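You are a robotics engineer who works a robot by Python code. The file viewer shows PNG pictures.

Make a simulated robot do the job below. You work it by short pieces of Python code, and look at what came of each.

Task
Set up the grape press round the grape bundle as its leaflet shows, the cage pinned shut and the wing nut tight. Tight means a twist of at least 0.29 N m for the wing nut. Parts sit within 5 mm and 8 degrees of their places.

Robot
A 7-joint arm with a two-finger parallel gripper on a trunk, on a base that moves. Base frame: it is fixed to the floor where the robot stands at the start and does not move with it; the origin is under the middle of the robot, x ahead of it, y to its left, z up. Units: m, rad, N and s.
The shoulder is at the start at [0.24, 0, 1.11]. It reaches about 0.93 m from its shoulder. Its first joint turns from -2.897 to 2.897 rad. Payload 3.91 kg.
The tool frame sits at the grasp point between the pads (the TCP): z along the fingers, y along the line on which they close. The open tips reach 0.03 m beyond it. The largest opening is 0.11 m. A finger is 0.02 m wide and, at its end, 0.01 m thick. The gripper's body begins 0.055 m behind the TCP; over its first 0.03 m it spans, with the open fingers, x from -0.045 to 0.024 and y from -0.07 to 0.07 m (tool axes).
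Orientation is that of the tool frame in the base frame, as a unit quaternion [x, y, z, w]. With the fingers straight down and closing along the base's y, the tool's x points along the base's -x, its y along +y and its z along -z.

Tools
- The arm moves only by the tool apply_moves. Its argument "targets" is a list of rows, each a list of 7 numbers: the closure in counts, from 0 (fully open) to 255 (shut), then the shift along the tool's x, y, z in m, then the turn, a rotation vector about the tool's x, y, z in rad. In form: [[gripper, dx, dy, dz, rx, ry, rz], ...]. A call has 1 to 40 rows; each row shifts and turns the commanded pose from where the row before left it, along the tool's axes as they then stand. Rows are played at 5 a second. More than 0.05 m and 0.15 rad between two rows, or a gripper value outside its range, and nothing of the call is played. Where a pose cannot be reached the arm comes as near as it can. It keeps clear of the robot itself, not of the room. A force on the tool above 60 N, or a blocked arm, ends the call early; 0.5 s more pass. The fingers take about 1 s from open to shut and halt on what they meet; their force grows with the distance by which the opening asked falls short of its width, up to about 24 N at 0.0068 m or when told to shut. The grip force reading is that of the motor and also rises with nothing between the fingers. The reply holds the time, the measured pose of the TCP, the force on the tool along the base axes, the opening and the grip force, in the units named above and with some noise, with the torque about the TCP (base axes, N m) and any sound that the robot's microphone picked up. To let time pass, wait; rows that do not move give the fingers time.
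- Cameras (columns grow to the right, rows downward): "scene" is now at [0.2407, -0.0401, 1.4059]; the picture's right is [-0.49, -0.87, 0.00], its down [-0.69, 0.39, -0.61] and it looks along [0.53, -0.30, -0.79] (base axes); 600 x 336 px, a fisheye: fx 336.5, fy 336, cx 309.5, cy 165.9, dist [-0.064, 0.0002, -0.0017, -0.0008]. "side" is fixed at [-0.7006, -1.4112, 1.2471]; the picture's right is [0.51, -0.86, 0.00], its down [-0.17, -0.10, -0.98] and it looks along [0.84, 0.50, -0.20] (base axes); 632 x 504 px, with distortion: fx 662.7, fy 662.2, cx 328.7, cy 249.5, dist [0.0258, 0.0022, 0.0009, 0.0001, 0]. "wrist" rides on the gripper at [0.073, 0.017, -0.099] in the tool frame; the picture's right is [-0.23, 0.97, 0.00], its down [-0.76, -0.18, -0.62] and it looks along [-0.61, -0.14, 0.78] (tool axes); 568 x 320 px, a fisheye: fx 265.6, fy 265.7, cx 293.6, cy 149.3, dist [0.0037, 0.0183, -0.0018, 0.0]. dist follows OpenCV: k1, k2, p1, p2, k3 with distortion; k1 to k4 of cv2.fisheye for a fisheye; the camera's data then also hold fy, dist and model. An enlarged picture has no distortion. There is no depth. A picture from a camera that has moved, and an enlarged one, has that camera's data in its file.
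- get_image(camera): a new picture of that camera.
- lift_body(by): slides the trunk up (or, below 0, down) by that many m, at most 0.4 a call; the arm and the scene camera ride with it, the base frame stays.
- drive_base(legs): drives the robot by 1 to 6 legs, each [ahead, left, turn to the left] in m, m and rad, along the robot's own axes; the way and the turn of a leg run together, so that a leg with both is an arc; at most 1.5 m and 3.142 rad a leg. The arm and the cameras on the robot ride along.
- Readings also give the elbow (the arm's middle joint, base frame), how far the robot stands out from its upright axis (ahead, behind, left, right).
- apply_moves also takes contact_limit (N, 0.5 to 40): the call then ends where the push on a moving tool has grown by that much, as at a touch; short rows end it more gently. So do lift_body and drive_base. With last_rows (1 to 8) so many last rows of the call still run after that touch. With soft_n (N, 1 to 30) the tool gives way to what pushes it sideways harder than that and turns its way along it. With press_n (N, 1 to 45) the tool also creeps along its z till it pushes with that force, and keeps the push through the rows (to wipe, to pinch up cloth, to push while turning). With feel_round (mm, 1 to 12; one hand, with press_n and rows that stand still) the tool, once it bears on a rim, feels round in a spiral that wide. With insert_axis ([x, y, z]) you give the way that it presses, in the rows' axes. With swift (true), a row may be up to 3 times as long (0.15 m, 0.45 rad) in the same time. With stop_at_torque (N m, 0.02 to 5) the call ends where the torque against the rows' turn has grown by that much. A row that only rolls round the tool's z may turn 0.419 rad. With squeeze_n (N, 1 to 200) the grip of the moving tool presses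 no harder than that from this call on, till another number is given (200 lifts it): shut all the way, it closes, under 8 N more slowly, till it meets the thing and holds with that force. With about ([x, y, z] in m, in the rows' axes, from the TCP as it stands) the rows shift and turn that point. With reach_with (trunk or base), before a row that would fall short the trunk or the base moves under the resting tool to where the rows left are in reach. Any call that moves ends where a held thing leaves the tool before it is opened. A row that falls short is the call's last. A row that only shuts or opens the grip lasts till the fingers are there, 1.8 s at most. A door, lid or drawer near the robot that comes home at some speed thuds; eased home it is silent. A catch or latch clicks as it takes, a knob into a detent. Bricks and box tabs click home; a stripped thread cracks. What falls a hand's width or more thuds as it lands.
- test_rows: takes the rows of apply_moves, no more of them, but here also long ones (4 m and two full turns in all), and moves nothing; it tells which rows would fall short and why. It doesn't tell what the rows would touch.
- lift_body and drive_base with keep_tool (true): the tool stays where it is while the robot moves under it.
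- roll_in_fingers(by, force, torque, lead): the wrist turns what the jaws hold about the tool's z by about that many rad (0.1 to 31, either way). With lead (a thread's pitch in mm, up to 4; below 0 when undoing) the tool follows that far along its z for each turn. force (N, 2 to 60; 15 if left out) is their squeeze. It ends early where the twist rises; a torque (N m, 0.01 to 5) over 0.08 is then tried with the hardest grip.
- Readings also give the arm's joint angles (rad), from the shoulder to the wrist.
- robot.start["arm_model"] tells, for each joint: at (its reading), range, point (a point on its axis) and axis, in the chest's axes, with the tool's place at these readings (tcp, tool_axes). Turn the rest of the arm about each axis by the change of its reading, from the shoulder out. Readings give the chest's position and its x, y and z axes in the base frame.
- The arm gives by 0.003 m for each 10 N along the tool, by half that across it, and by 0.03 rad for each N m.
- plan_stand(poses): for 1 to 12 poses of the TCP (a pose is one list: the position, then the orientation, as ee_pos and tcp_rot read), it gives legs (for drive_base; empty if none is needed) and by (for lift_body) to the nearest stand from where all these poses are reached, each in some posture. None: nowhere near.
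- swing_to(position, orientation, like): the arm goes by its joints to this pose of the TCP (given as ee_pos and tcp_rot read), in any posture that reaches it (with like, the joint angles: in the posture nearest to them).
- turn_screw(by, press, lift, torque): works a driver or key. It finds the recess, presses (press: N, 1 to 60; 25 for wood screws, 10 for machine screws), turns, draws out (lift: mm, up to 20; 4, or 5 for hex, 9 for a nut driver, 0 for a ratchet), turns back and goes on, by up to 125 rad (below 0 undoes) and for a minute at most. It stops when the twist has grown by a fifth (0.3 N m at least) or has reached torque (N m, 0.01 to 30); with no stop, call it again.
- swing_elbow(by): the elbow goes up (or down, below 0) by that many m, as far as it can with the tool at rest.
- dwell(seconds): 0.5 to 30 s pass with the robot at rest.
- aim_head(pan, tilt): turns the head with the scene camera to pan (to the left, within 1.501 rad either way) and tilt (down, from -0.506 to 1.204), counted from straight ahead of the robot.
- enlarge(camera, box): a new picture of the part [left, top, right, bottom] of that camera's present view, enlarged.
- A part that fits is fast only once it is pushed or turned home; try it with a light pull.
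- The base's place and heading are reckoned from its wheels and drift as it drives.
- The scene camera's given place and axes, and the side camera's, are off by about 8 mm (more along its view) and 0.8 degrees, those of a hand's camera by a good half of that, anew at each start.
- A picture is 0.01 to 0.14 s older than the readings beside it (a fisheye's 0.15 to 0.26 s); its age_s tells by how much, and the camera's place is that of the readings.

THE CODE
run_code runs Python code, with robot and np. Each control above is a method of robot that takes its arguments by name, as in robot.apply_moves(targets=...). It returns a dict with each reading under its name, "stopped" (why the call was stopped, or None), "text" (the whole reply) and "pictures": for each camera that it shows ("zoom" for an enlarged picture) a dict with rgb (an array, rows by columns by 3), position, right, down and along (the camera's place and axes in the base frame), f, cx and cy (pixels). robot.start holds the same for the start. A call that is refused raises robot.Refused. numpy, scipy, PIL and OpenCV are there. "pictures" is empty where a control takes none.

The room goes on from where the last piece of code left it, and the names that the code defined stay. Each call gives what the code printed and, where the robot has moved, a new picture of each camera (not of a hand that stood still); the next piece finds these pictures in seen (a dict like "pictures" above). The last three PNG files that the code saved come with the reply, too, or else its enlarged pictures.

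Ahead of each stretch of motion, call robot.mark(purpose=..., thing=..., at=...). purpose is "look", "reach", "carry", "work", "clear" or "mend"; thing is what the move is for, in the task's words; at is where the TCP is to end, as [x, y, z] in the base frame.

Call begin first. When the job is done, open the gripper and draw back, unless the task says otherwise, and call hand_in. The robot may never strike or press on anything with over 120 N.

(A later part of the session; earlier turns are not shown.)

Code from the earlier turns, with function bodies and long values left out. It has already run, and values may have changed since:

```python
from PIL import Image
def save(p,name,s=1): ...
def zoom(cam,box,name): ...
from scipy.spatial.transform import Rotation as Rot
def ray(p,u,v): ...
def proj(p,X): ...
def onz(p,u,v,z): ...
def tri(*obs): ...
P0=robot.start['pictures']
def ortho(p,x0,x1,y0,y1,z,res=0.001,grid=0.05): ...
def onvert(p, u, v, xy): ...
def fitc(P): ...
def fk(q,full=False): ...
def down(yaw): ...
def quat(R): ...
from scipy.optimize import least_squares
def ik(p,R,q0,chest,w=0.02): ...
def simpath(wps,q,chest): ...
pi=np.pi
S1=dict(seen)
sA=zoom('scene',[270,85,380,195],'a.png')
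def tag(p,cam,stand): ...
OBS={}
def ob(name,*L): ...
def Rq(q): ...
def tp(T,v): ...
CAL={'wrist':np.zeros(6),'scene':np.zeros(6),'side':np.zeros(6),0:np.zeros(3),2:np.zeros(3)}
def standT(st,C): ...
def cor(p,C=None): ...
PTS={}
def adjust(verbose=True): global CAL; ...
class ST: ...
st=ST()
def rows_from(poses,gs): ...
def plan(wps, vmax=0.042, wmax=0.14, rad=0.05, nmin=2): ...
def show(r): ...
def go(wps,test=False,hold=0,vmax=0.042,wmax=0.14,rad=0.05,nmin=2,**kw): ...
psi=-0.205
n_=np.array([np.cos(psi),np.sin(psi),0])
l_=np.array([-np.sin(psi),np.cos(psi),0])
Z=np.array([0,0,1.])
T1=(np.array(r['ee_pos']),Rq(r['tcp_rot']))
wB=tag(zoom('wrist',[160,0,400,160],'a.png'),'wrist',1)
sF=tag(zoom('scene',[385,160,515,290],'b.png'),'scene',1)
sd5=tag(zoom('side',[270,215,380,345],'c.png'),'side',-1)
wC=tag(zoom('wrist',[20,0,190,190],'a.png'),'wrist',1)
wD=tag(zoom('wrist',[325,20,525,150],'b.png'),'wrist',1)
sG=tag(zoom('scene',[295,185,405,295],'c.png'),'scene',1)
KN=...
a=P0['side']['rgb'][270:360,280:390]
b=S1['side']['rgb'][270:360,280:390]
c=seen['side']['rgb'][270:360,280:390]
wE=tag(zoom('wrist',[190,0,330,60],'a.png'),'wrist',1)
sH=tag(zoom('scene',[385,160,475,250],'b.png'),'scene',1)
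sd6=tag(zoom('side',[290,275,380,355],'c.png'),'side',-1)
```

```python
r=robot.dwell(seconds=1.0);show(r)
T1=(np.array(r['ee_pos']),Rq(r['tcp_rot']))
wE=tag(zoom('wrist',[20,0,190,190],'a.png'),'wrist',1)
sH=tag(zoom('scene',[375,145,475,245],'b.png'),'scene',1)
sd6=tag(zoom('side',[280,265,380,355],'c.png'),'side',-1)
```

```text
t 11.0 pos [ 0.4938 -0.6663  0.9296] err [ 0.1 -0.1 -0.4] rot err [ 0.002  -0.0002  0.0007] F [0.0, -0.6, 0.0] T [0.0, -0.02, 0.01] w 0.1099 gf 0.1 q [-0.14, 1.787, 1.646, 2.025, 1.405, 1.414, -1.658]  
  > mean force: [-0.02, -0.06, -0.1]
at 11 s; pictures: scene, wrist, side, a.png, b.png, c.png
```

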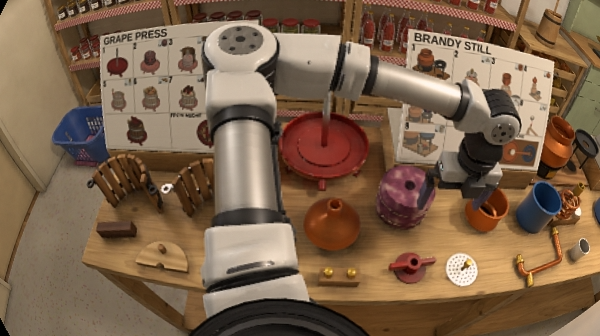

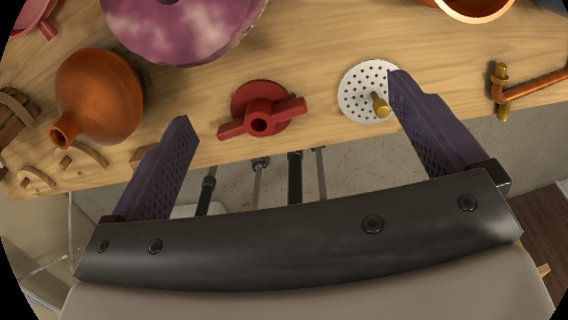

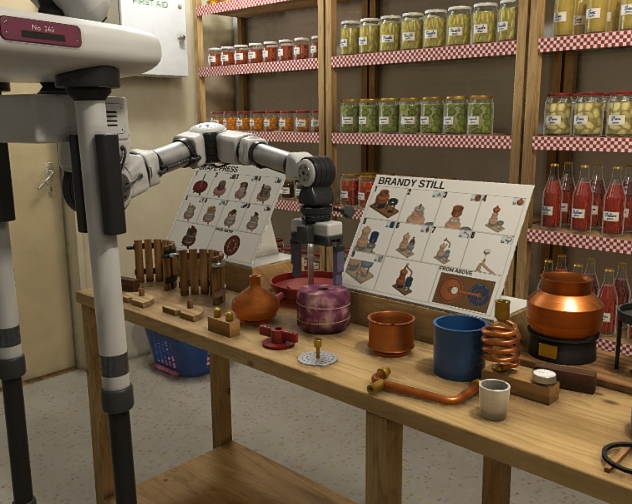

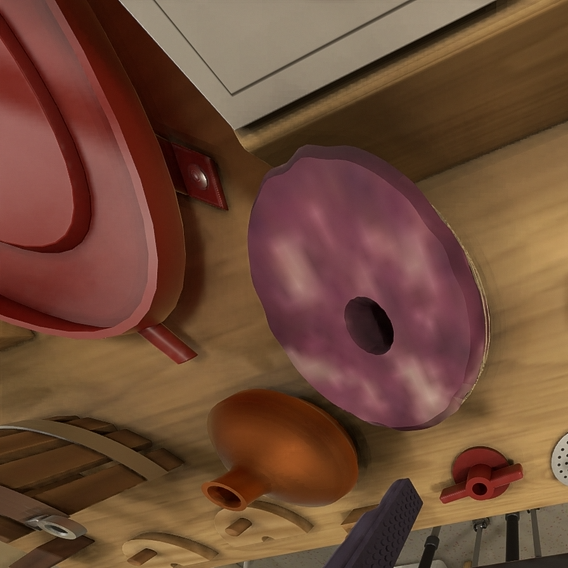

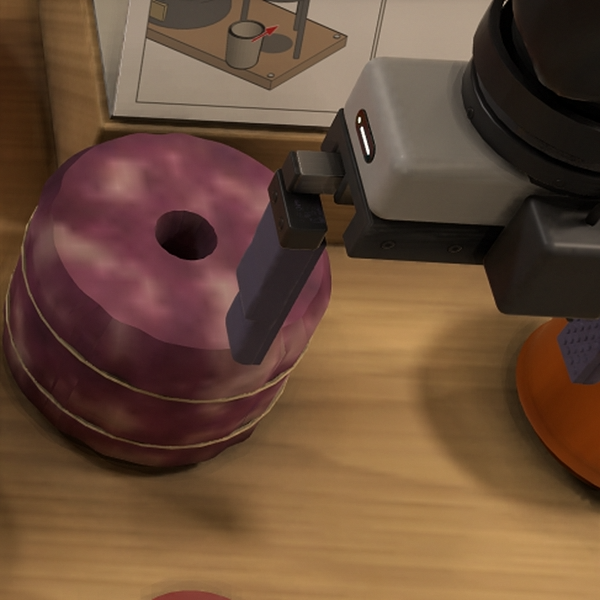

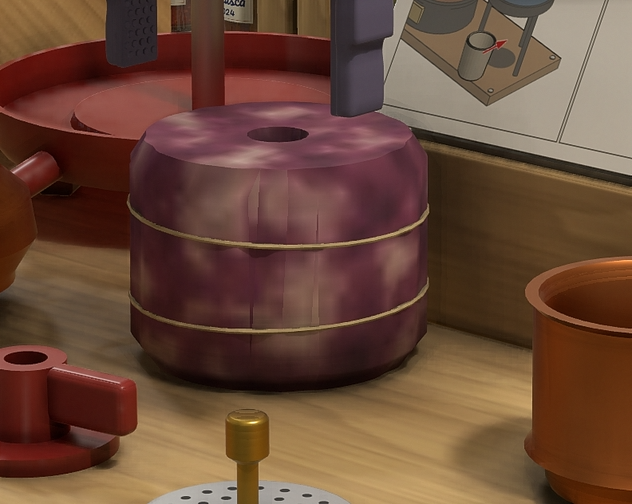

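```python
OBS['bhole']=[(wE,369,326),(sH,186,235),(sd6,278,134)]
ob('nut',(wE,480,489));ob('dome',(wE,224,496));ob('spout',(wE,187,360));ob('sR',(wE,56,526));ob('boltR',(wE,199,177))
SH={}
def key(p): return (p['cam'],)+tuple(np.round(np.r_[p['position'],p['right']],4))
def cor(p,C=None,S=None):
    C=C or CAL;S=SH if S is None else S
    M=np.stack([p['right'],p['down'],p['along']],1);U,_,Vt=np.linalg.svd(M);M=U@Vt;c=C[p['cam']]+S.get(key(p),np.zeros(6))
    pos=np.array(p['position'])+M@c[:3];M=M@Rot.from_rotvec(c[3:]).as_matrix()
    R,t=standT(p['stand'],C);pos=R@pos+t;M=R@M
    q=dict(p);q.update(position=pos,right=M[:,0],down=M[:,1],along=M[:,2]);return q
from scipy.sparse import lil_matrix
def adjust(verbose=True,only=None):
    global CAL,SH
    names=[n for n in OBS if len(OBS[n])>1]
    pics={id(o[0]):o[0] for n in names for o in OBS[n]};pics.update({id(k[0]):k[0] for k in KN})
    ks=sorted({key(p) for p in pics.values() if p['cam']!='side'});nk=len(ks);o=24+6*nk
    X0=np.concatenate([tri(*[(cor(p),u,v) for p,u,v in OBS[n]])[0] for n in names])
    x0=np.r_[CAL['wrist'],CAL['scene'],CAL['side'],CAL[0],CAL[2],np.concatenate([SH.get(k,np.zeros(6)) for k in ks]),X0]
    def unp(x): return {'wrist':x[:6],'scene':x[6:12],'side':x[12:18],0:x[18:21],2:x[21:24]},{k:x[24+6*i:30+6*i] for i,k in enumerate(ks)}
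    sig=np.r_[[.003]*3,[.005]*3,[.005,.005,.008],[.009]*3,[.005,.005,.008],[.009]*3,.006,.006,.008,.008,.008,.01,np.tile([.0005]*3+[.0018]*3,nk)]
    bypic={}
    for i,n in enumerate(names):
        for p,u,v in OBS[n]: bypic.setdefault(id(p),[]).append((i,u,v))
    bypic={k:np.array(v,float) for k,v in bypic.items()}
    def f(x,det=False):
        C,S=unp(x);res=[x[:o]/sig];X=x[o:].reshape(-1,3);cc={k:cor(p,C,S) for k,p in pics.items()};D={n:[] for n in names}
        for k,A in bypic.items():
            q=cc[k];ii=A[:,0].astype(int);d=np.linalg.norm(X[ii]-q['position'],axis=1);e=proj(q,X[ii])-A[:,1:]
            res.append((e/np.hypot(1.2,0.0004*q['f']/d)[:,None]).ravel())
            if det:
                for j,i in enumerate(ii): D[names[i]].append(q['cam'][:2]+'%.1f'%(np.linalg.norm(e[j])*d[j]/q['f']*1000))
        D['KN']=[]
        for p,u,v,Xk,stn,s in KN:
            R,t=standT(stn,C);e=proj(cc[id(p)],R@Xk+t)[0]-[u,v];res.append(e/s);D['KN'].append(np.round(e,1).tolist())
        return D if det else np.concatenate(res)
    s=least_squares(f,x0,loss='soft_l1',f_scale=1.5,x_scale=0.003,max_nfev=25)
    CAL,SH=unp(s.x);D=f(s.x,True);sd=np.sqrt(np.diag(np.linalg.inv(s.jac.T@s.jac)))
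    for i,n in enumerate(names):
        PTS[n]=s.x[o+3*i:o+3+3*i]
        if verbose and (only is None or n in only): print(n,PTS[n],np.round(sd[o+3*i:o+3+3*i]*1000,1),' '.join(D[n]))
    print(D['KN']);print(CAL)
KN=[k if k[0]['cam']!='wrist' else k[:5]+(8,) for k in KN]
adjust()
for u,v in [(380,185),(500,145),(568,122)]: print('stand foot',onz(cor(wE),u,v,0.76))
print('top',fitc([onz(cor(sH),u,v,PTS['bhole'][2]) for u,v in [(53,225),(75,155),(140,135),(220,148),(300,215),(322,270),(290,335),(200,348),(120,318)]]))
```

```text
nut [ 0.4328 -0.6059  0.7958] [0.7 0.7 1.1] sc0.6 si0.4 wr0.2 wr0.6 wr0.2 sc1.0 si0.3 wr0.5 wr0.6
sieveknob [ 0.4001 -0.728   0.8029] [0.7 0.7 1. ] wr0.1 wr0.1 sc0.5 si0.1 si0.1 sc2.1 wr0.5
pinL [ 0.4419 -0.4269  0.8115] [1.1 1.2 1.4] sc0.6 si0.7 wr0.8 sc0.4
pinR [ 0.4328 -0.4702  0.8116] [1.1 1.1 1.3] sc0.8 si0.7 wr1.0 sc0.6
h1 [ 0.4135 -0.4849  0.793 ] [1.  1.  1.3] sc0.7 si0.7 wr0.1 sc0.2
h2 [ 0.4131 -0.4849  0.7614] [1.  1.1 1.4] sc1.0 si0.4 wr0.4 sc0.1
h3 [ 0.4292 -0.407   0.7608] [1.2 1.3 1.5] sc0.2 si1.6 wr0.8 sc0.6
h4 [ 0.4299 -0.407   0.7928] [1.2 1.2 1.4] sc0.9 si0.7 wr0.7 sc0.5
sptop [ 0.7703 -0.475   0.9775] [1.9 1.6 1.4] si0.1 sc0.1
spbase [ 0.7695 -0.4756  0.8044] [2.  1.5 1.6] si0.5 sc0.4
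spout [ 0.6427 -0.4495  0.7929] [1.4 1.3 1.4] sc1.6 wr1.0 wr1.0 sc0.6 sc0.4
bhole [ 0.5858 -0.628   0.8534] [1.1 1.  1.2] wr0.1 sc0.0 si0.1
dome [ 0.5513 -0.4544  0.8713] [1.1 1.2 1. ] sc0.8 si0.1 wr0.5 wr0.4 sc0.3 si0.6
bL [0.6722 0.1056 0.8666] [2.7 3.4 2. ] sc0.2 si0.3 sc1.4 wr2.0
bR [ 0.6353 -0.0787  0.8669] [2.2 2.5 1.7] sc0.9 si0.2 sc1.0 sc0.6
sL [ 0.6283 -0.1149  0.8752] [2.1 2.4 1.6] sc0.6 si0.3 sc0.3 sc0.7
sR [ 0.5919 -0.2992  0.8758] [1.5 1.8 1.2] wr0.8 wr0.8 si0.7 sc0.4
k1 [ 0.5334 -0.0827  0.7962] [2.1 2.5 1.8] si0.3 sc1.3 sc0.8
k2 [ 0.5114 -0.2775  0.7961] [1.6 1.7 1.5] si0.2 wr0.2 sc0.2
p2L [ 0.4867 -0.2058  0.773 ] [1.7 2.  1.6] si0.1 sc0.1
p2R [ 0.4606 -0.3337  0.774 ] [1.4 1.6 1.5] si0.7 wr2.5 sc0.3
p1L [ 0.5102 -0.0094  0.7724] [2.3 2.9 2. ] si0.4 sc0.2 wr1.0
p1R [ 0.4835 -0.1391  0.7736] [1.8 2.3 1.7] si1.2 sc2.2 sc0.7
blkNL [0.5842 0.1072 0.7931] [2.6 3.3 2.1] sc0.1 si0.5 sc0.5 wr0.6
blkFR [0.6067 0.0035 0.7929] [2.4 2.8 2. ] sc0.8 si1.0 sc0.9
blkFL [0.6069 0.1072 0.7928] [2.7 3.3 2.2] sc0.5 si3.0 sc0.7
blkNR [0.5817 0.0028 0.794 ] [2.3 2.8 1.9] sc0.3 si1.4 sc1.0 wr1.9
boltR [ 0.7046 -0.548   0.7661] [1.6 1.2 1.8] wr0.5 wr0.4 sc0.6
[[-0.9, -0.2], [1.3, -1.0], [-0.7, 1.1], [-5.6, -2.2], [-4.7, -0.2], [2.1, -5.0], [6.2, 0.4], [-2.9, -0.9], [-0.4, -3.0], [-3.3, -1.0], [-7.8, 0.1], [-4.1, -0.9], [0.3, 0.2]]
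{'wrist': array([ 0.0037, -0.0002,  0.0056, -0.0096,  0.0034, -0.0015]), 'scene': array([-0.0009,  0.0025, -0.0044, -0.0028,  0.0157, -0.0153]), 'side': array([ 0.0029, -0.0017, -0.0001,  0.0057, -0.0061, -0.0003]), 0: array([-0.0019,  0.0011,  0.0026]), 2: array([ 0., -0.,  0.])}
stand foot [ 0.6555 -0.651   0.76  ]
stand foot [ 0.6355 -0.7311  0.76  ]
stand foot [ 0.6254 -0.7724  0.76  ]
top (array([ 0.5851, -0.627 ]), np.float64(0.0555), array([-0.0008,  0.0028,  0.0001, -0.0012, -0.0024,  0.0009,  0.0029, -0.0006, -0.0021]))
at 11 s; pictures: none, as the robot has not moved
```

```python
Bc=np.array([0.5855,-0.6277,0])
robot.mark(purpose='reach',thing='grape bundle',at=(Bc-0.039*n_+Z*0.828).tolist())
r=go([(Bc-0.054*n_+Z*0.895,None),(Bc-0.052*n_+Z*0.828,None),(Bc-0.039*n_+Z*0.828,None)],vmax=0.022,rad=[0.03,0.008],hold=2)
wF=tag(zoom('wrist',[100,0,470,230],'a.png'),'wrist',1)
sd7=tag(zoom('side',[270,235,380,345],'c.png'),'side',-1)
```

```text
t 13.3 pos [ 0.5481 -0.6207  0.8277] err [ 0.8 -0.9 -0.3] rot err [ 0.002  -0.0002  0.0007] F [-0.2, 0.7, 0.6] T [-0.02, -0.02, -0.01] w 0.1099 gf 0.1 q [-0.251, 1.663, 1.843, 1.984, 1.593, 1.288, -1.518]  
  > mean force: [0.02, -0.32, 0.04]
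  > joints allow a turn about the tool's z of: [4.363, -1.396]
at 13 s; pictures: scene, wrist, side, a.png, c.png
```

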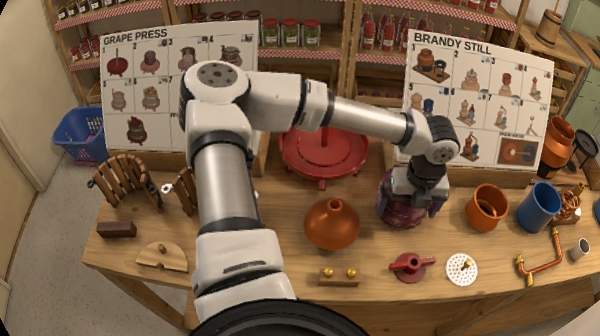

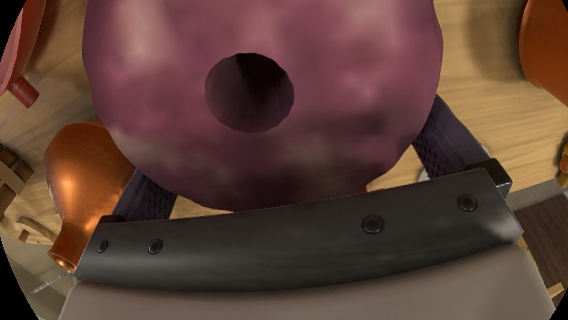

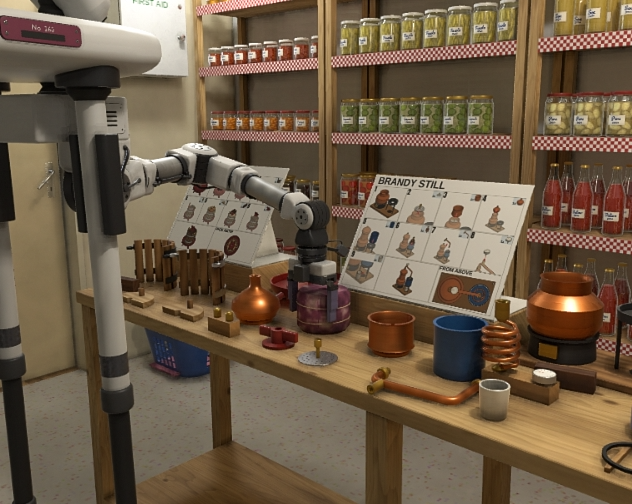

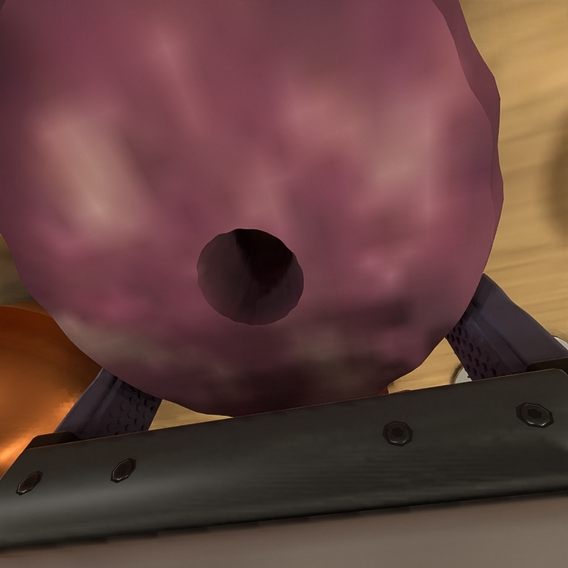

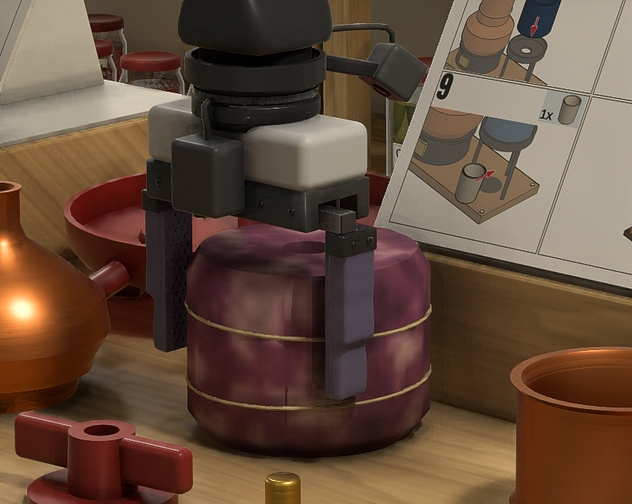

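```python
def intool(r,X): return Rq(r['tcp_rot']).T@(np.array(X)-np.array(r['ee_pos']))
c=fitc([onz(cor(wF),u,v,0.8534) for u,v in [(197,270),(213,239),(247,228),(285,241),(303,277),(291,312),(255,325),(215,309)]]);print(c,intool(r,np.r_[c[0],0.8534]))
print(onvert(cor(sd7),187,350,c[0]),onvert(cor(sd7),431,350,c[0]))
print(tri((cor(wF),250,277),(cor(sd7),303,248)))
```

```text
(array([ 0.5846, -0.6286]), np.float64(0.0132), array([ 0.    , -0.0001, -0.    ,  0.0003, -0.0002, -0.    ,  0.0001,  0.    ])) [ 0.0373  0.0003 -0.0257]
(np.float64(0.8002), -0.0623) (np.float64(0.7998), 0.0632)
(array([ 0.5847, -0.6272,  0.8525]), [0.0015, 0.0015])
at 13 s; pictures: none, as the robot has not moved
```

```python
r=go([(Bc-0.030*n_+Z*0.828,None)],vmax=0.0015,contact_limit=1.5)
def holepos(r,z,name='a.png'):
    p=tag(zoom('wrist',[100,0,470,230],name),'wrist',1);return p
wF=holepos(r,0.8534)
```

```text
t 14.4 pos [ 0.5484 -0.6212  0.8265] err [-7.7  0.4 -1.5] rot err [ 0.0018 -0.0022  0.0007] F [-0.5, 1.0, 0.0] T [0.0, -0.03, 0.05] w 0.1099 gf 0.1 q [-0.251, 1.663, 1.841, 1.983, 1.593, 1.288, -1.518] STOP stopped in row 3: the force on the tool changed by as much as was asked; the commanded pose now lies on the row's line, as far along as the tool got
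  > joints allow a turn about the tool's z of: [4.363, -1.396]
  > stopped in row 3: the force on the tool changed by as much as was asked; the commanded pose now lies on the row's line, as far along as the tool got
at 14 s; pictures: scene, wrist, side, a.png
```

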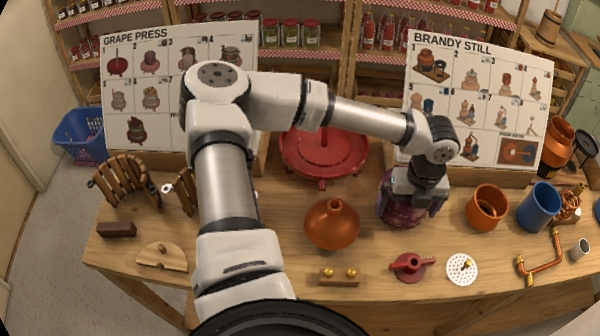

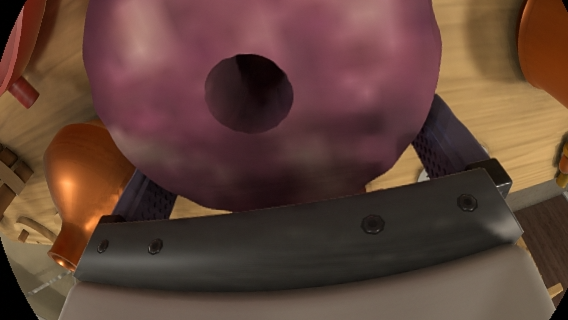

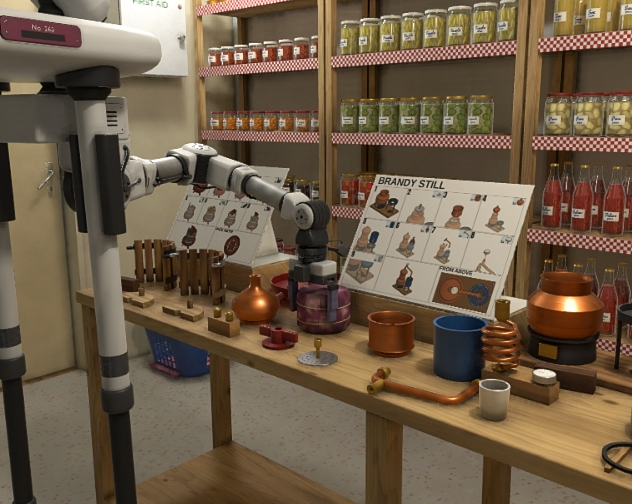

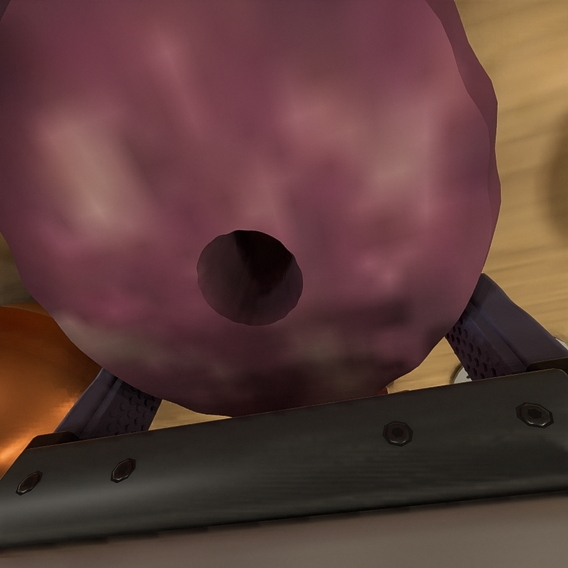

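```python
st.R=down(psi+2*pi);st.yaw=psi+2*pi;st.p=Bc-0.0382*n_+Z*0.828
def grip(g,n=1,**kw):
    r=robot.apply_moves(targets=[[g,0,0,0,0,0,0]]*n,**kw);st.g=g;st.last=r;show(r);return r
robot.mark(purpose='reach',thing='grape bundle',at=st.p.tolist())
r=grip(16,3)
wG=holepos(r,0.8534)
```

```text
t 15.6 pos [ 0.5483 -0.6207  0.8264] err [ 0.2 -0.8 -1.6] rot err [ 0.002  -0.0002  0.0047] F [-0.1, 1.5, 0.2] T [0.41, -0.04, 0.01] w 0.1076 gf 14.4 q [-0.251, 1.663, 1.843, 1.983, 1.595, 1.288, -1.522]  
  > mean force: [-0.44, 1.85, 0.32]
  > joints allow a turn about the tool's z of: [4.363, -1.396]
at 16 s; pictures: scene, wrist, side, a.png
```

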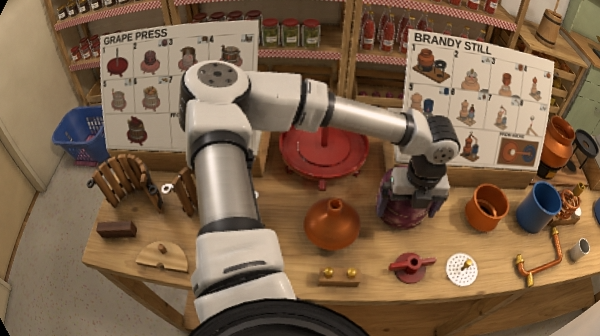

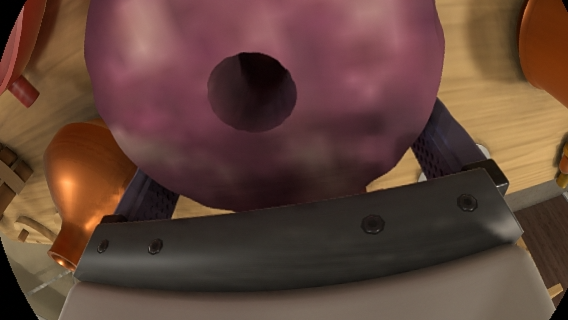

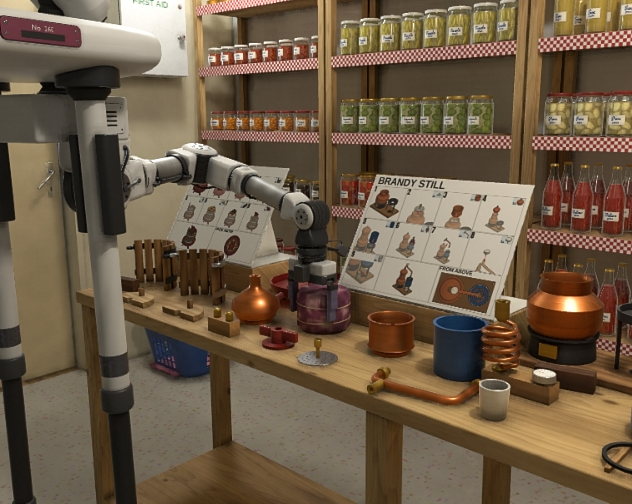

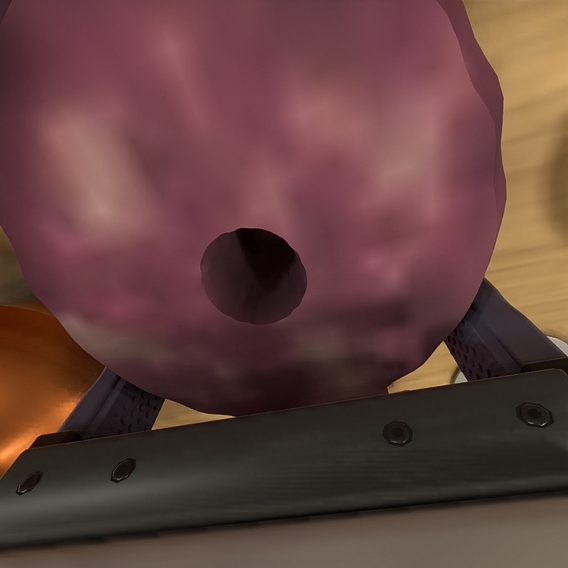

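```python
robot.mark(purpose='carry',thing='grape bundle',at=(st.p+Z*0.012).tolist())
r=grip(30,1)
r=go([(st.p+Z*0.012-0.002*n_,None)],vmax=0.006,hold=3)
wG=holepos(r,0.8534)
r=robot.dwell(seconds=1.5);show(r)
wH=holepos(r,0.8534,'b.png')
sd7=tag(zoom('side',[270,235,380,345],'c.png'),'side',-1)
```

```text
t 16.2 pos [ 0.5483 -0.6204  0.8275] err [ 0.2 -0.5 -0.5] rot err [ 0.      0.     -0.0013] F [-0.2, -1.3, -0.7] T [0.32, 0.05, 0.02] w 0.1074 gf 23.7 q [-0.253, 1.663, 1.843, 1.984, 1.595, 1.286, -1.517]  
  > mean force: [0.08, 1.95, 0.28]
  > joints allow a turn about the tool's z of: [4.363, -1.396]
t 17.9 pos [ 0.5452 -0.621   0.8384] err [-0.9 -1.5 -1.6] rot err [ 0.0062  0.0014 -0.0013] F [0.5, 0.7, -6.4] T [0.11, 0.08, 0.06] w 0.1067 gf 22.0 q [-0.255, 1.677, 1.824, 1.995, 1.573, 1.302, -1.518]  
  > mean force: [0.55, 0.95, -6.11]
  > joints allow a turn about the tool's z of: [4.363, -1.396]
t 19.4 pos [ 0.5452 -0.621   0.8385] err [-0.9 -1.5 -1.5] rot err [ 0.0062  0.0014 -0.0013] F [0.1, 1.2, -5.2] T [0.11, 0.08, 0.08] w 0.1067 gf 21.9 q [-0.255, 1.677, 1.824, 1.995, 1.573, 1.302, -1.52]  
  > mean force: [0.08, 0.9, -5.57]
at 19 s; pictures: scene, wrist, side, a.png, b.png, c.png
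```

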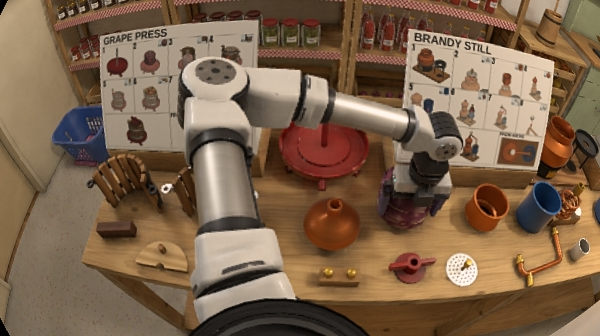

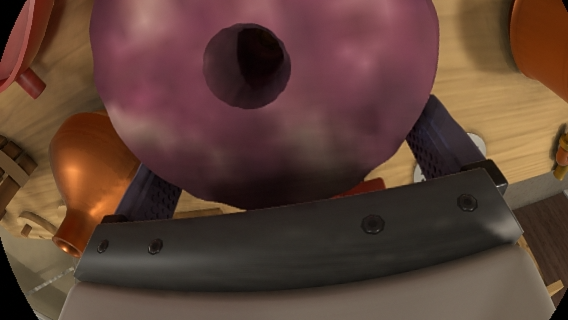

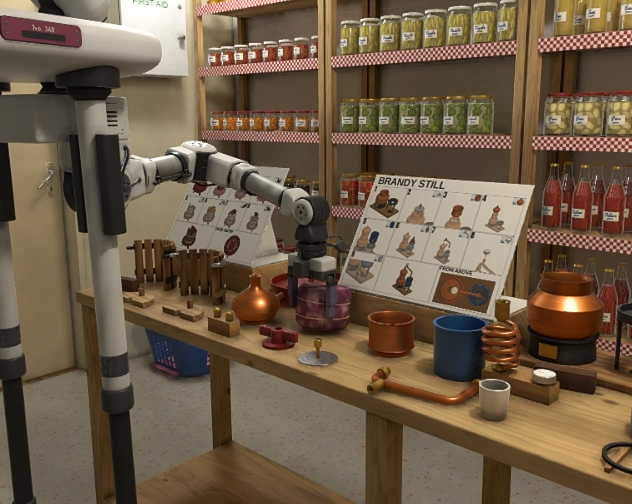

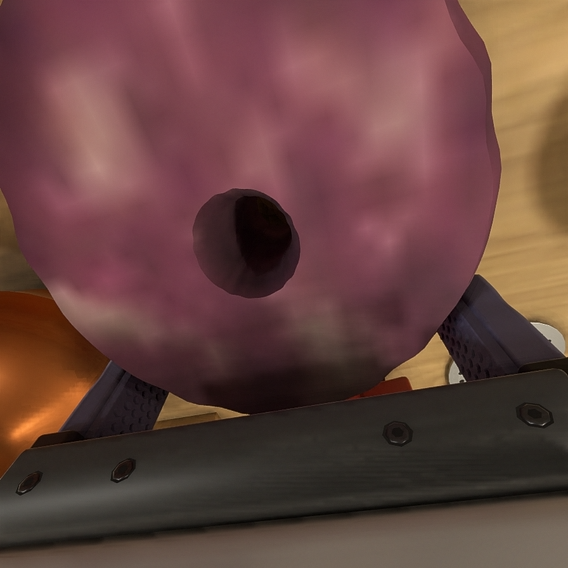

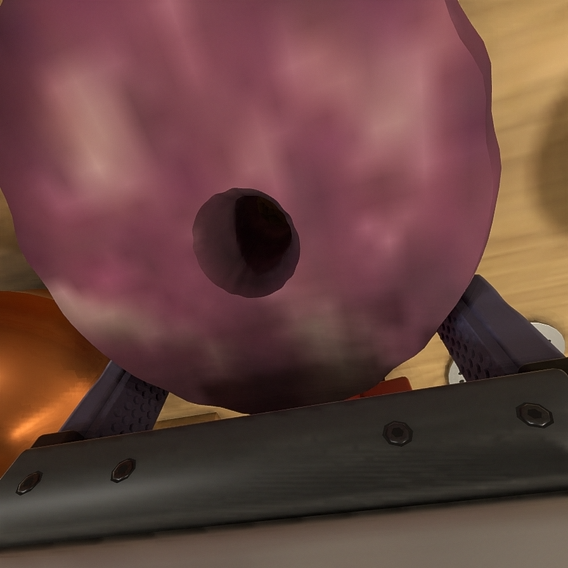

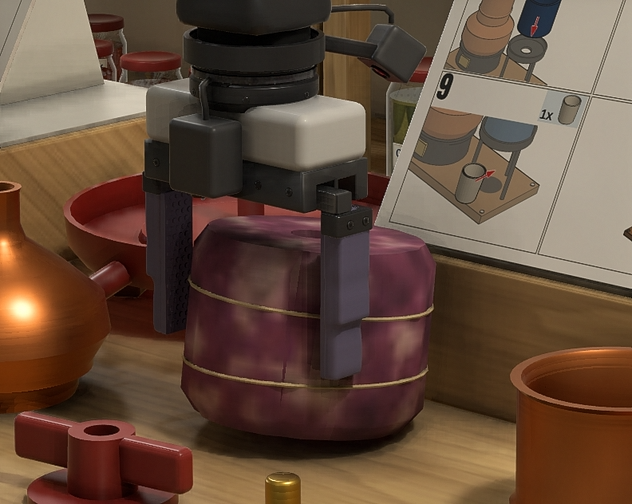

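```python
robot.mark(purpose='mend',thing='grape bundle',at=(Bc-0.038*n_+Z*0.7985).tolist())
r=go([(Bc-0.0382*n_+Z*0.827,None)],vmax=0.006)
r=grip(0,1)
p_a=st.p.copy()
r=go([(Bc-0.0382*n_+Z*0.805,None)],vmax=0.012,contact_limit=5)
wG=holepos(r,0.8534)
sd7=tag(zoom('side',[270,235,380,345],'c.png'),'side',-1)
```

```text
t 20.6 pos [ 0.5464 -0.6209  0.8261] err [-1.7 -1.  -0.9] rot err [ 0.0022  0.0018 -0.0033] F [-2.8, -0.9, 1.4] T [0.23, -0.09, -0.02] w 0.1065 gf 21.6 q [-0.251, 1.663, 1.843, 1.986, 1.595, 1.286, -1.517]  
  > joints allow a turn about the tool's z of: [4.363, -1.396]
t 21.3 pos [ 0.5489 -0.6219  0.8266] err [ 0.8 -2.  -0.4] rot err [ 0.0022  0.0018 -0.0013] F [1.2, -0.3, -0.1] T [-0.01, 0.01, -0.01] w 0.1101 gf 0.0 q [-0.25, 1.663, 1.845, 1.983, 1.595, 1.286, -1.515]  
  > mean force: [-1.92, 1.06, 1.64]
  > joints allow a turn about the tool's z of: [4.363, -1.396]
t 22.7 pos [ 0.5483 -0.6198  0.8044] err [ 0.2  0.1 -0.6] rot err [ 0.0022  0.0018 -0.0033] F [-0.1, 0.0, -0.4] T [0.0, 0.05, -0.01] w 0.1101 gf 0.0 q [-0.241, 1.632, 1.883, 1.967, 1.635, 1.26, -1.517]  
  > joints allow a turn about the tool's z of: [4.538, -1.396]
at 23 s; pictures: scene, wrist, side, a.png, c.png
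```

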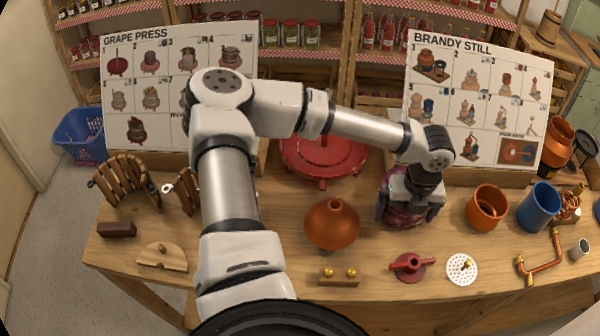

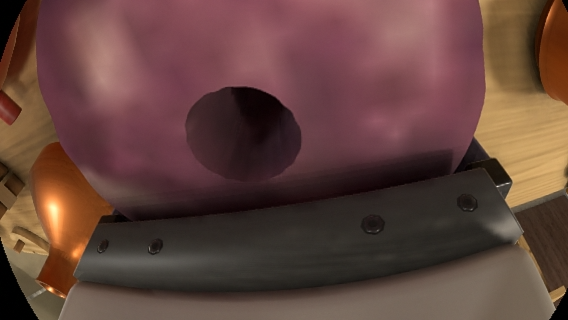

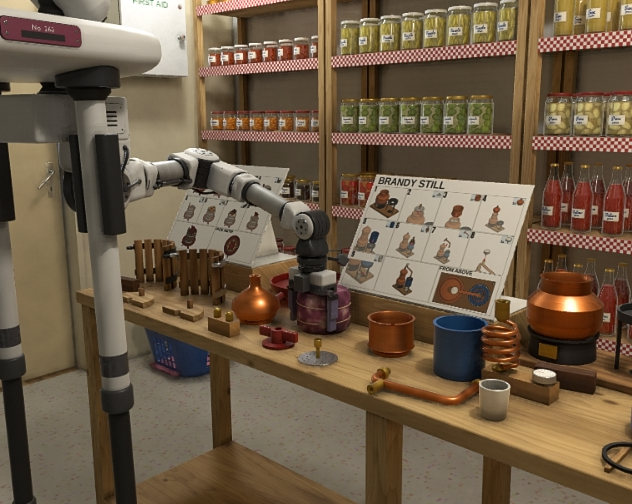

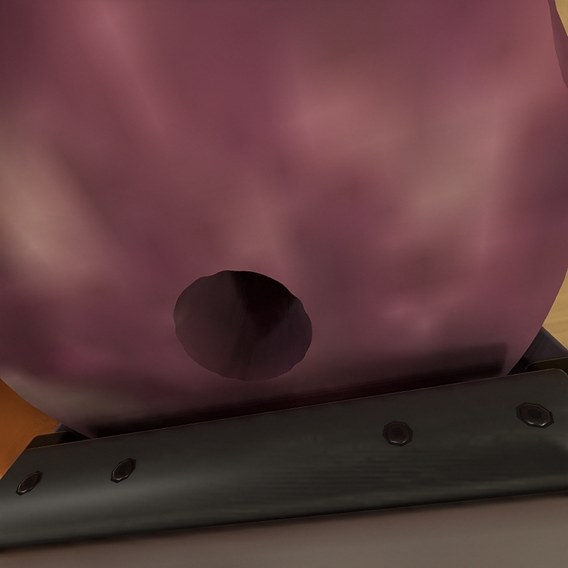

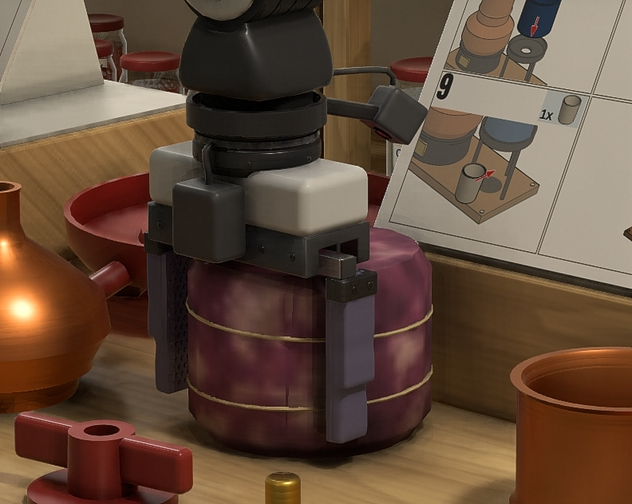

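```python
def resync(r,p0,p1,yaw):
    d=(p1-p0)/np.linalg.norm(p1-p0);st.p=p0+d*((np.array(r['ee_pos'])-p0)@d);st.yaw=yaw;st.R=down(yaw)
def touch(p1,lim=3,v=0.002,**kw):
    p0=st.p.copy();yaw=st.yaw;r=go([(np.array(p1),None)],vmax=v,contact_limit=lim,**kw)
    if r['stopped']: resync(r,p0,np.array(p1),yaw)
    return r
r=touch(Bc-0.0368*n_+Z*0.794,3,0.002)
wG=holepos(r,0.8534)
sd7=tag(zoom('side',[270,235,380,345],'c.png'),'side',-1)
```

```text
t 24.5 pos [ 0.5481 -0.6206  0.7982] err [-1.4 -0.4  4.2] rot err [ 0.0002  0.002  -0.0013] F [0.0, 0.0, 0.2] T [-0.04, -0.01, 0.0] w 0.1101 gf 0.1 q [-0.239, 1.625, 1.894, 1.962, 1.646, 1.253, -1.517] STOP stopped in row 6: the force on the tool changed by as much as was asked; the commanded pose now lies on the row's line, as far along as the tool got
  > joints allow a turn about the tool's z of: [4.538, -1.396]
  > stopped in row 6: the force on the tool changed by as much as was asked; the commanded pose now lies on the row's line, as far along as the tool got
at 24 s; pictures: scene, wrist, side, a.png, c.png
```

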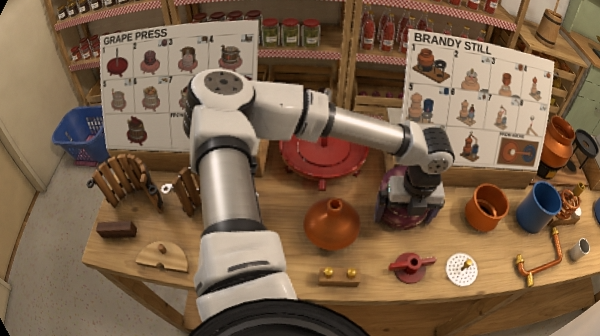

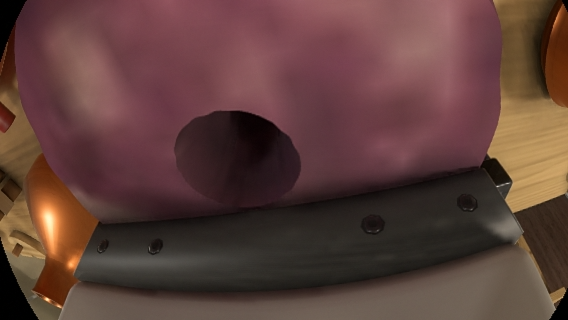

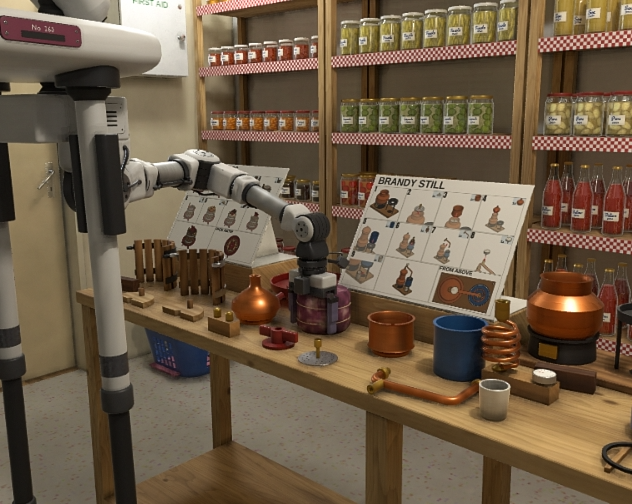

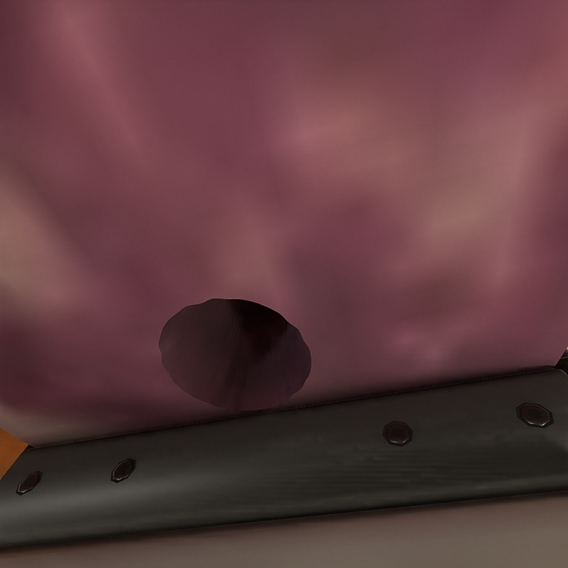

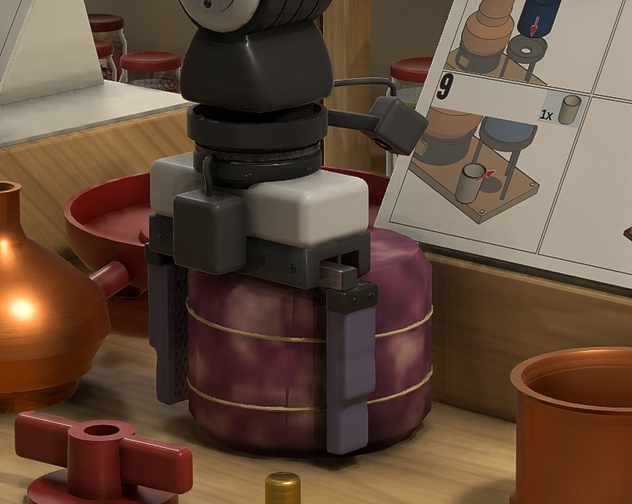

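```python
robot.mark(purpose='carry',thing='grape bundle',at=(st.p+Z*0.014).tolist())
r=grip(30,2,squeeze_n=20)
r=go([(st.p+Z*0.014-0.003*n_,None)],vmax=0.006,hold=4)
wH=holepos(r,0.8534,'b.png')
sd7=tag(zoom('side',[270,235,380,345],'c.png'),'side',-1)
```

```text
t 25.2 pos [ 0.548  -0.6206  0.7982] err [-0.9 -0.5 -0.1] rot err [ 0.0002  0.002  -0.0033] F [-0.1, -0.5, 1.4] T [0.12, 0.4, -0.13] w 0.1087 gf 15.8 q [-0.239, 1.625, 1.894, 1.962, 1.644, 1.253, -1.517]  
  > mean force: [0.25, 0.02, 0.64]
  > joints allow a turn about the tool's z of: [4.538, -1.396]
t 27.1 pos [ 0.546  -0.6209  0.8135] err [ 0.  -1.4  1.2] rot err [ 0.0024  0.0038 -0.0013] F [0.8, 0.1, -8.5] T [0.07, 0.3, 0.03] w 0.1086 gf 15.7 q [-0.244, 1.646, 1.868, 1.983, 1.62, 1.271, -1.525]  
  > mean force: [-0.21, -0.22, -8.17]
  > joints allow a turn about the tool's z of: [4.538, -1.396]
at 27 s; pictures: scene, wrist, side, b.png, c.png
```

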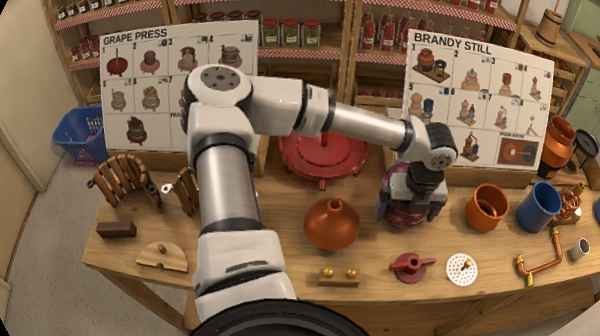

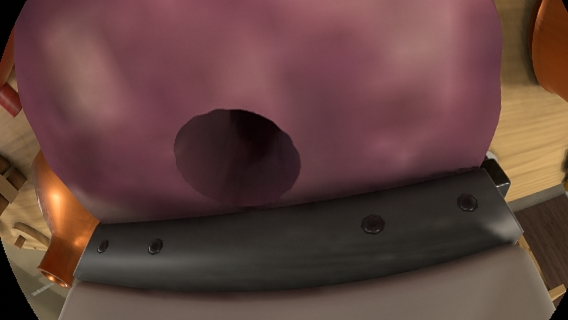

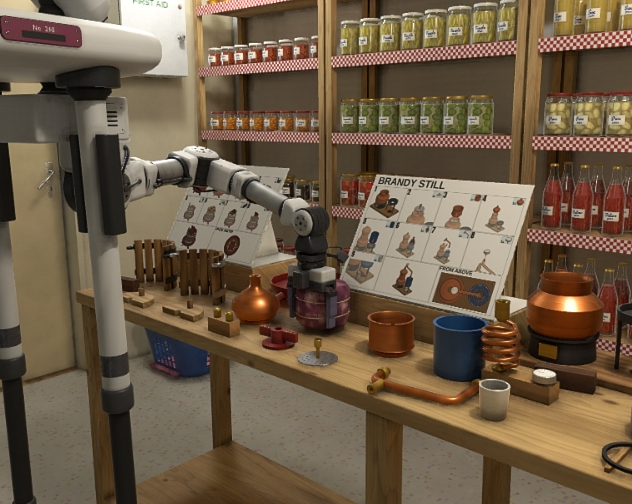

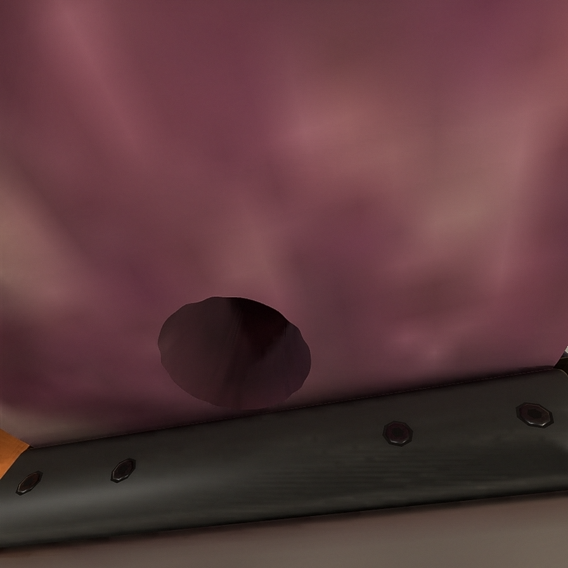

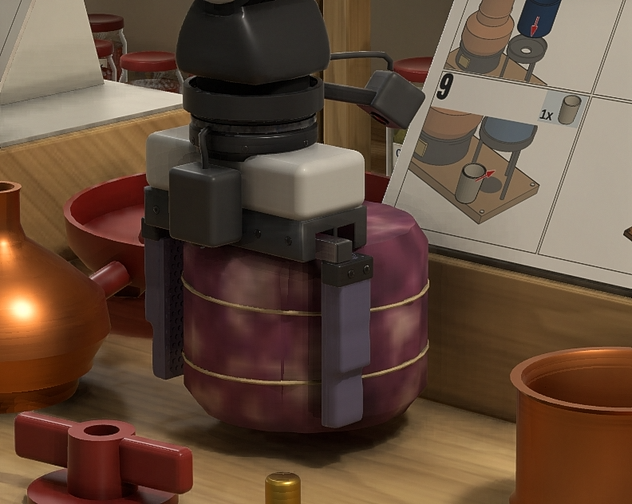

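```python
sR1=tag(dict(S1['scene']),'scene',1);sdR=tag(dict(P0['side']),'side',-1)
Sp=np.array([0.7700,-0.4752,0])
def tf(X): X=np.array(X)-Sp;return np.array([X@n_,X@l_,X[2]])
for nm,a,b in [('still TL',(407,29),(377,174)),('still BL',(396,161),(339,281)),('grape TR',(257,20),(288,168)),('grape BR',(258,152),(246,265)),('grape TL',(99,37),(198,162))]:
    X,e=tri((cor(sR1),*a),(cor(sdR),*b));print(nm,X,tf(X),e)
print('tcp',tf(st.p),'dome',tf(PTS['dome']))
def W(a,b,z): return Sp+a*n_+b*l_+z*Z
wps=[(st.p+Z*0.13-0.01*n_,None),(W(-0.15,-0.01,1.03),None),(W(-0.039,0,1.03),None)]
go(wps,vmax=0.025,rad=[0.07,0.07],test=True)
```

```text
still TL [ 0.8122 -0.6495  1.1052] [ 0.0768 -0.162   1.1052] [0.0017, 0.0017]
still BL [ 0.6624 -0.6223  0.852 ] [-0.0754 -0.1659  0.852 ] [0.0047, 0.0047]
grape TR [ 0.8704 -0.3365  1.1058] [0.0701 0.1562 1.1058] [0.0007, 0.0007]
grape BR [ 0.7123 -0.3101  0.8548] [-0.0901  0.1499  0.8548] [0.0082, 0.0082]
grape TL [0.9501 0.0742 1.1041] [0.0645 0.5745 1.1041] [0.0014, 0.0014]
tcp [-0.1899 -0.1869  0.8123] dome [-0.2184 -0.0242  0.8713]
19 every row is in reach
at 27 s; pictures: scene, wrist, side
```

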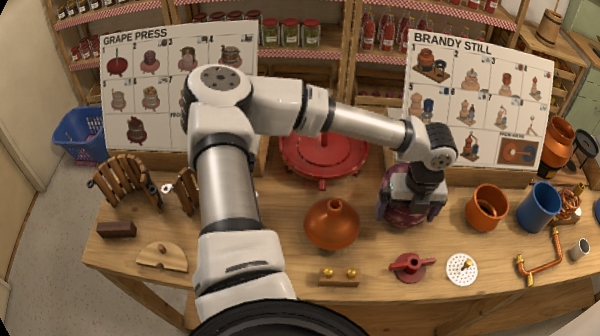

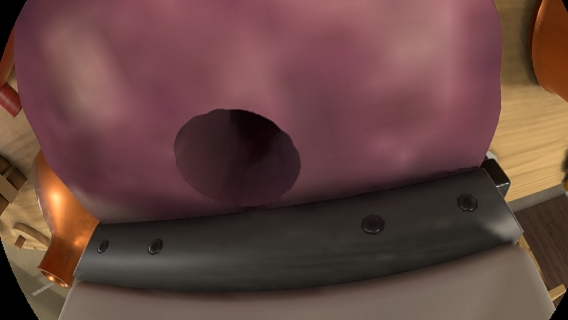

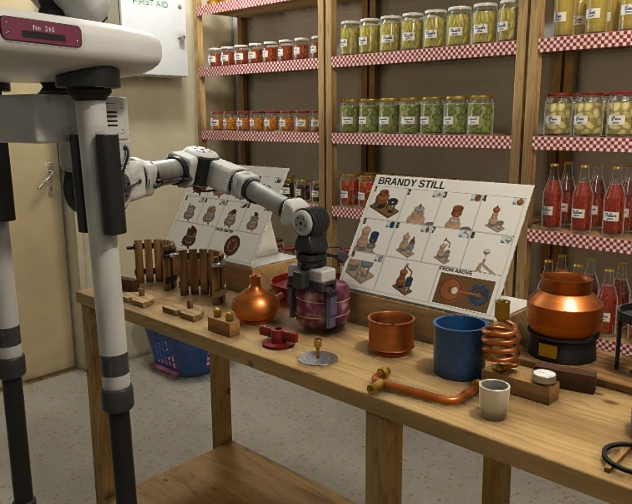

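```python
robot.mark(purpose='carry',thing='grape bundle',at=W(-0.039,0,0.86).tolist())
r=go(wps,vmax=0.022,rad=[0.07,0.07],squeeze_n=200,hold=1)
wH=holepos(r,0.8534,'b.png')
sI=tag(zoom('scene',[270,30,390,150],'a.png'),'scene',1)
sd8=tag(zoom('side',[255,140,365,250],'c.png'),'side',-1)
```

```text
t 32.1 pos [ 0.7322 -0.4683  1.0299] err [ 0.4 -1.  -0.1] rot err [ 0.0042  0.0016 -0.0053] F [-0.5, -0.6, -8.3] T [0.08, 0.32, -0.02] w 0.1085 gf 23.7 q [-0.56, 1.838, 1.515, 1.59, 1.304, 1.623, -0.833]  
  > joints allow a turn about the tool's z of: [3.84, -2.269]
at 32 s; pictures: scene, wrist, side, b.png, a.png, c.png
```

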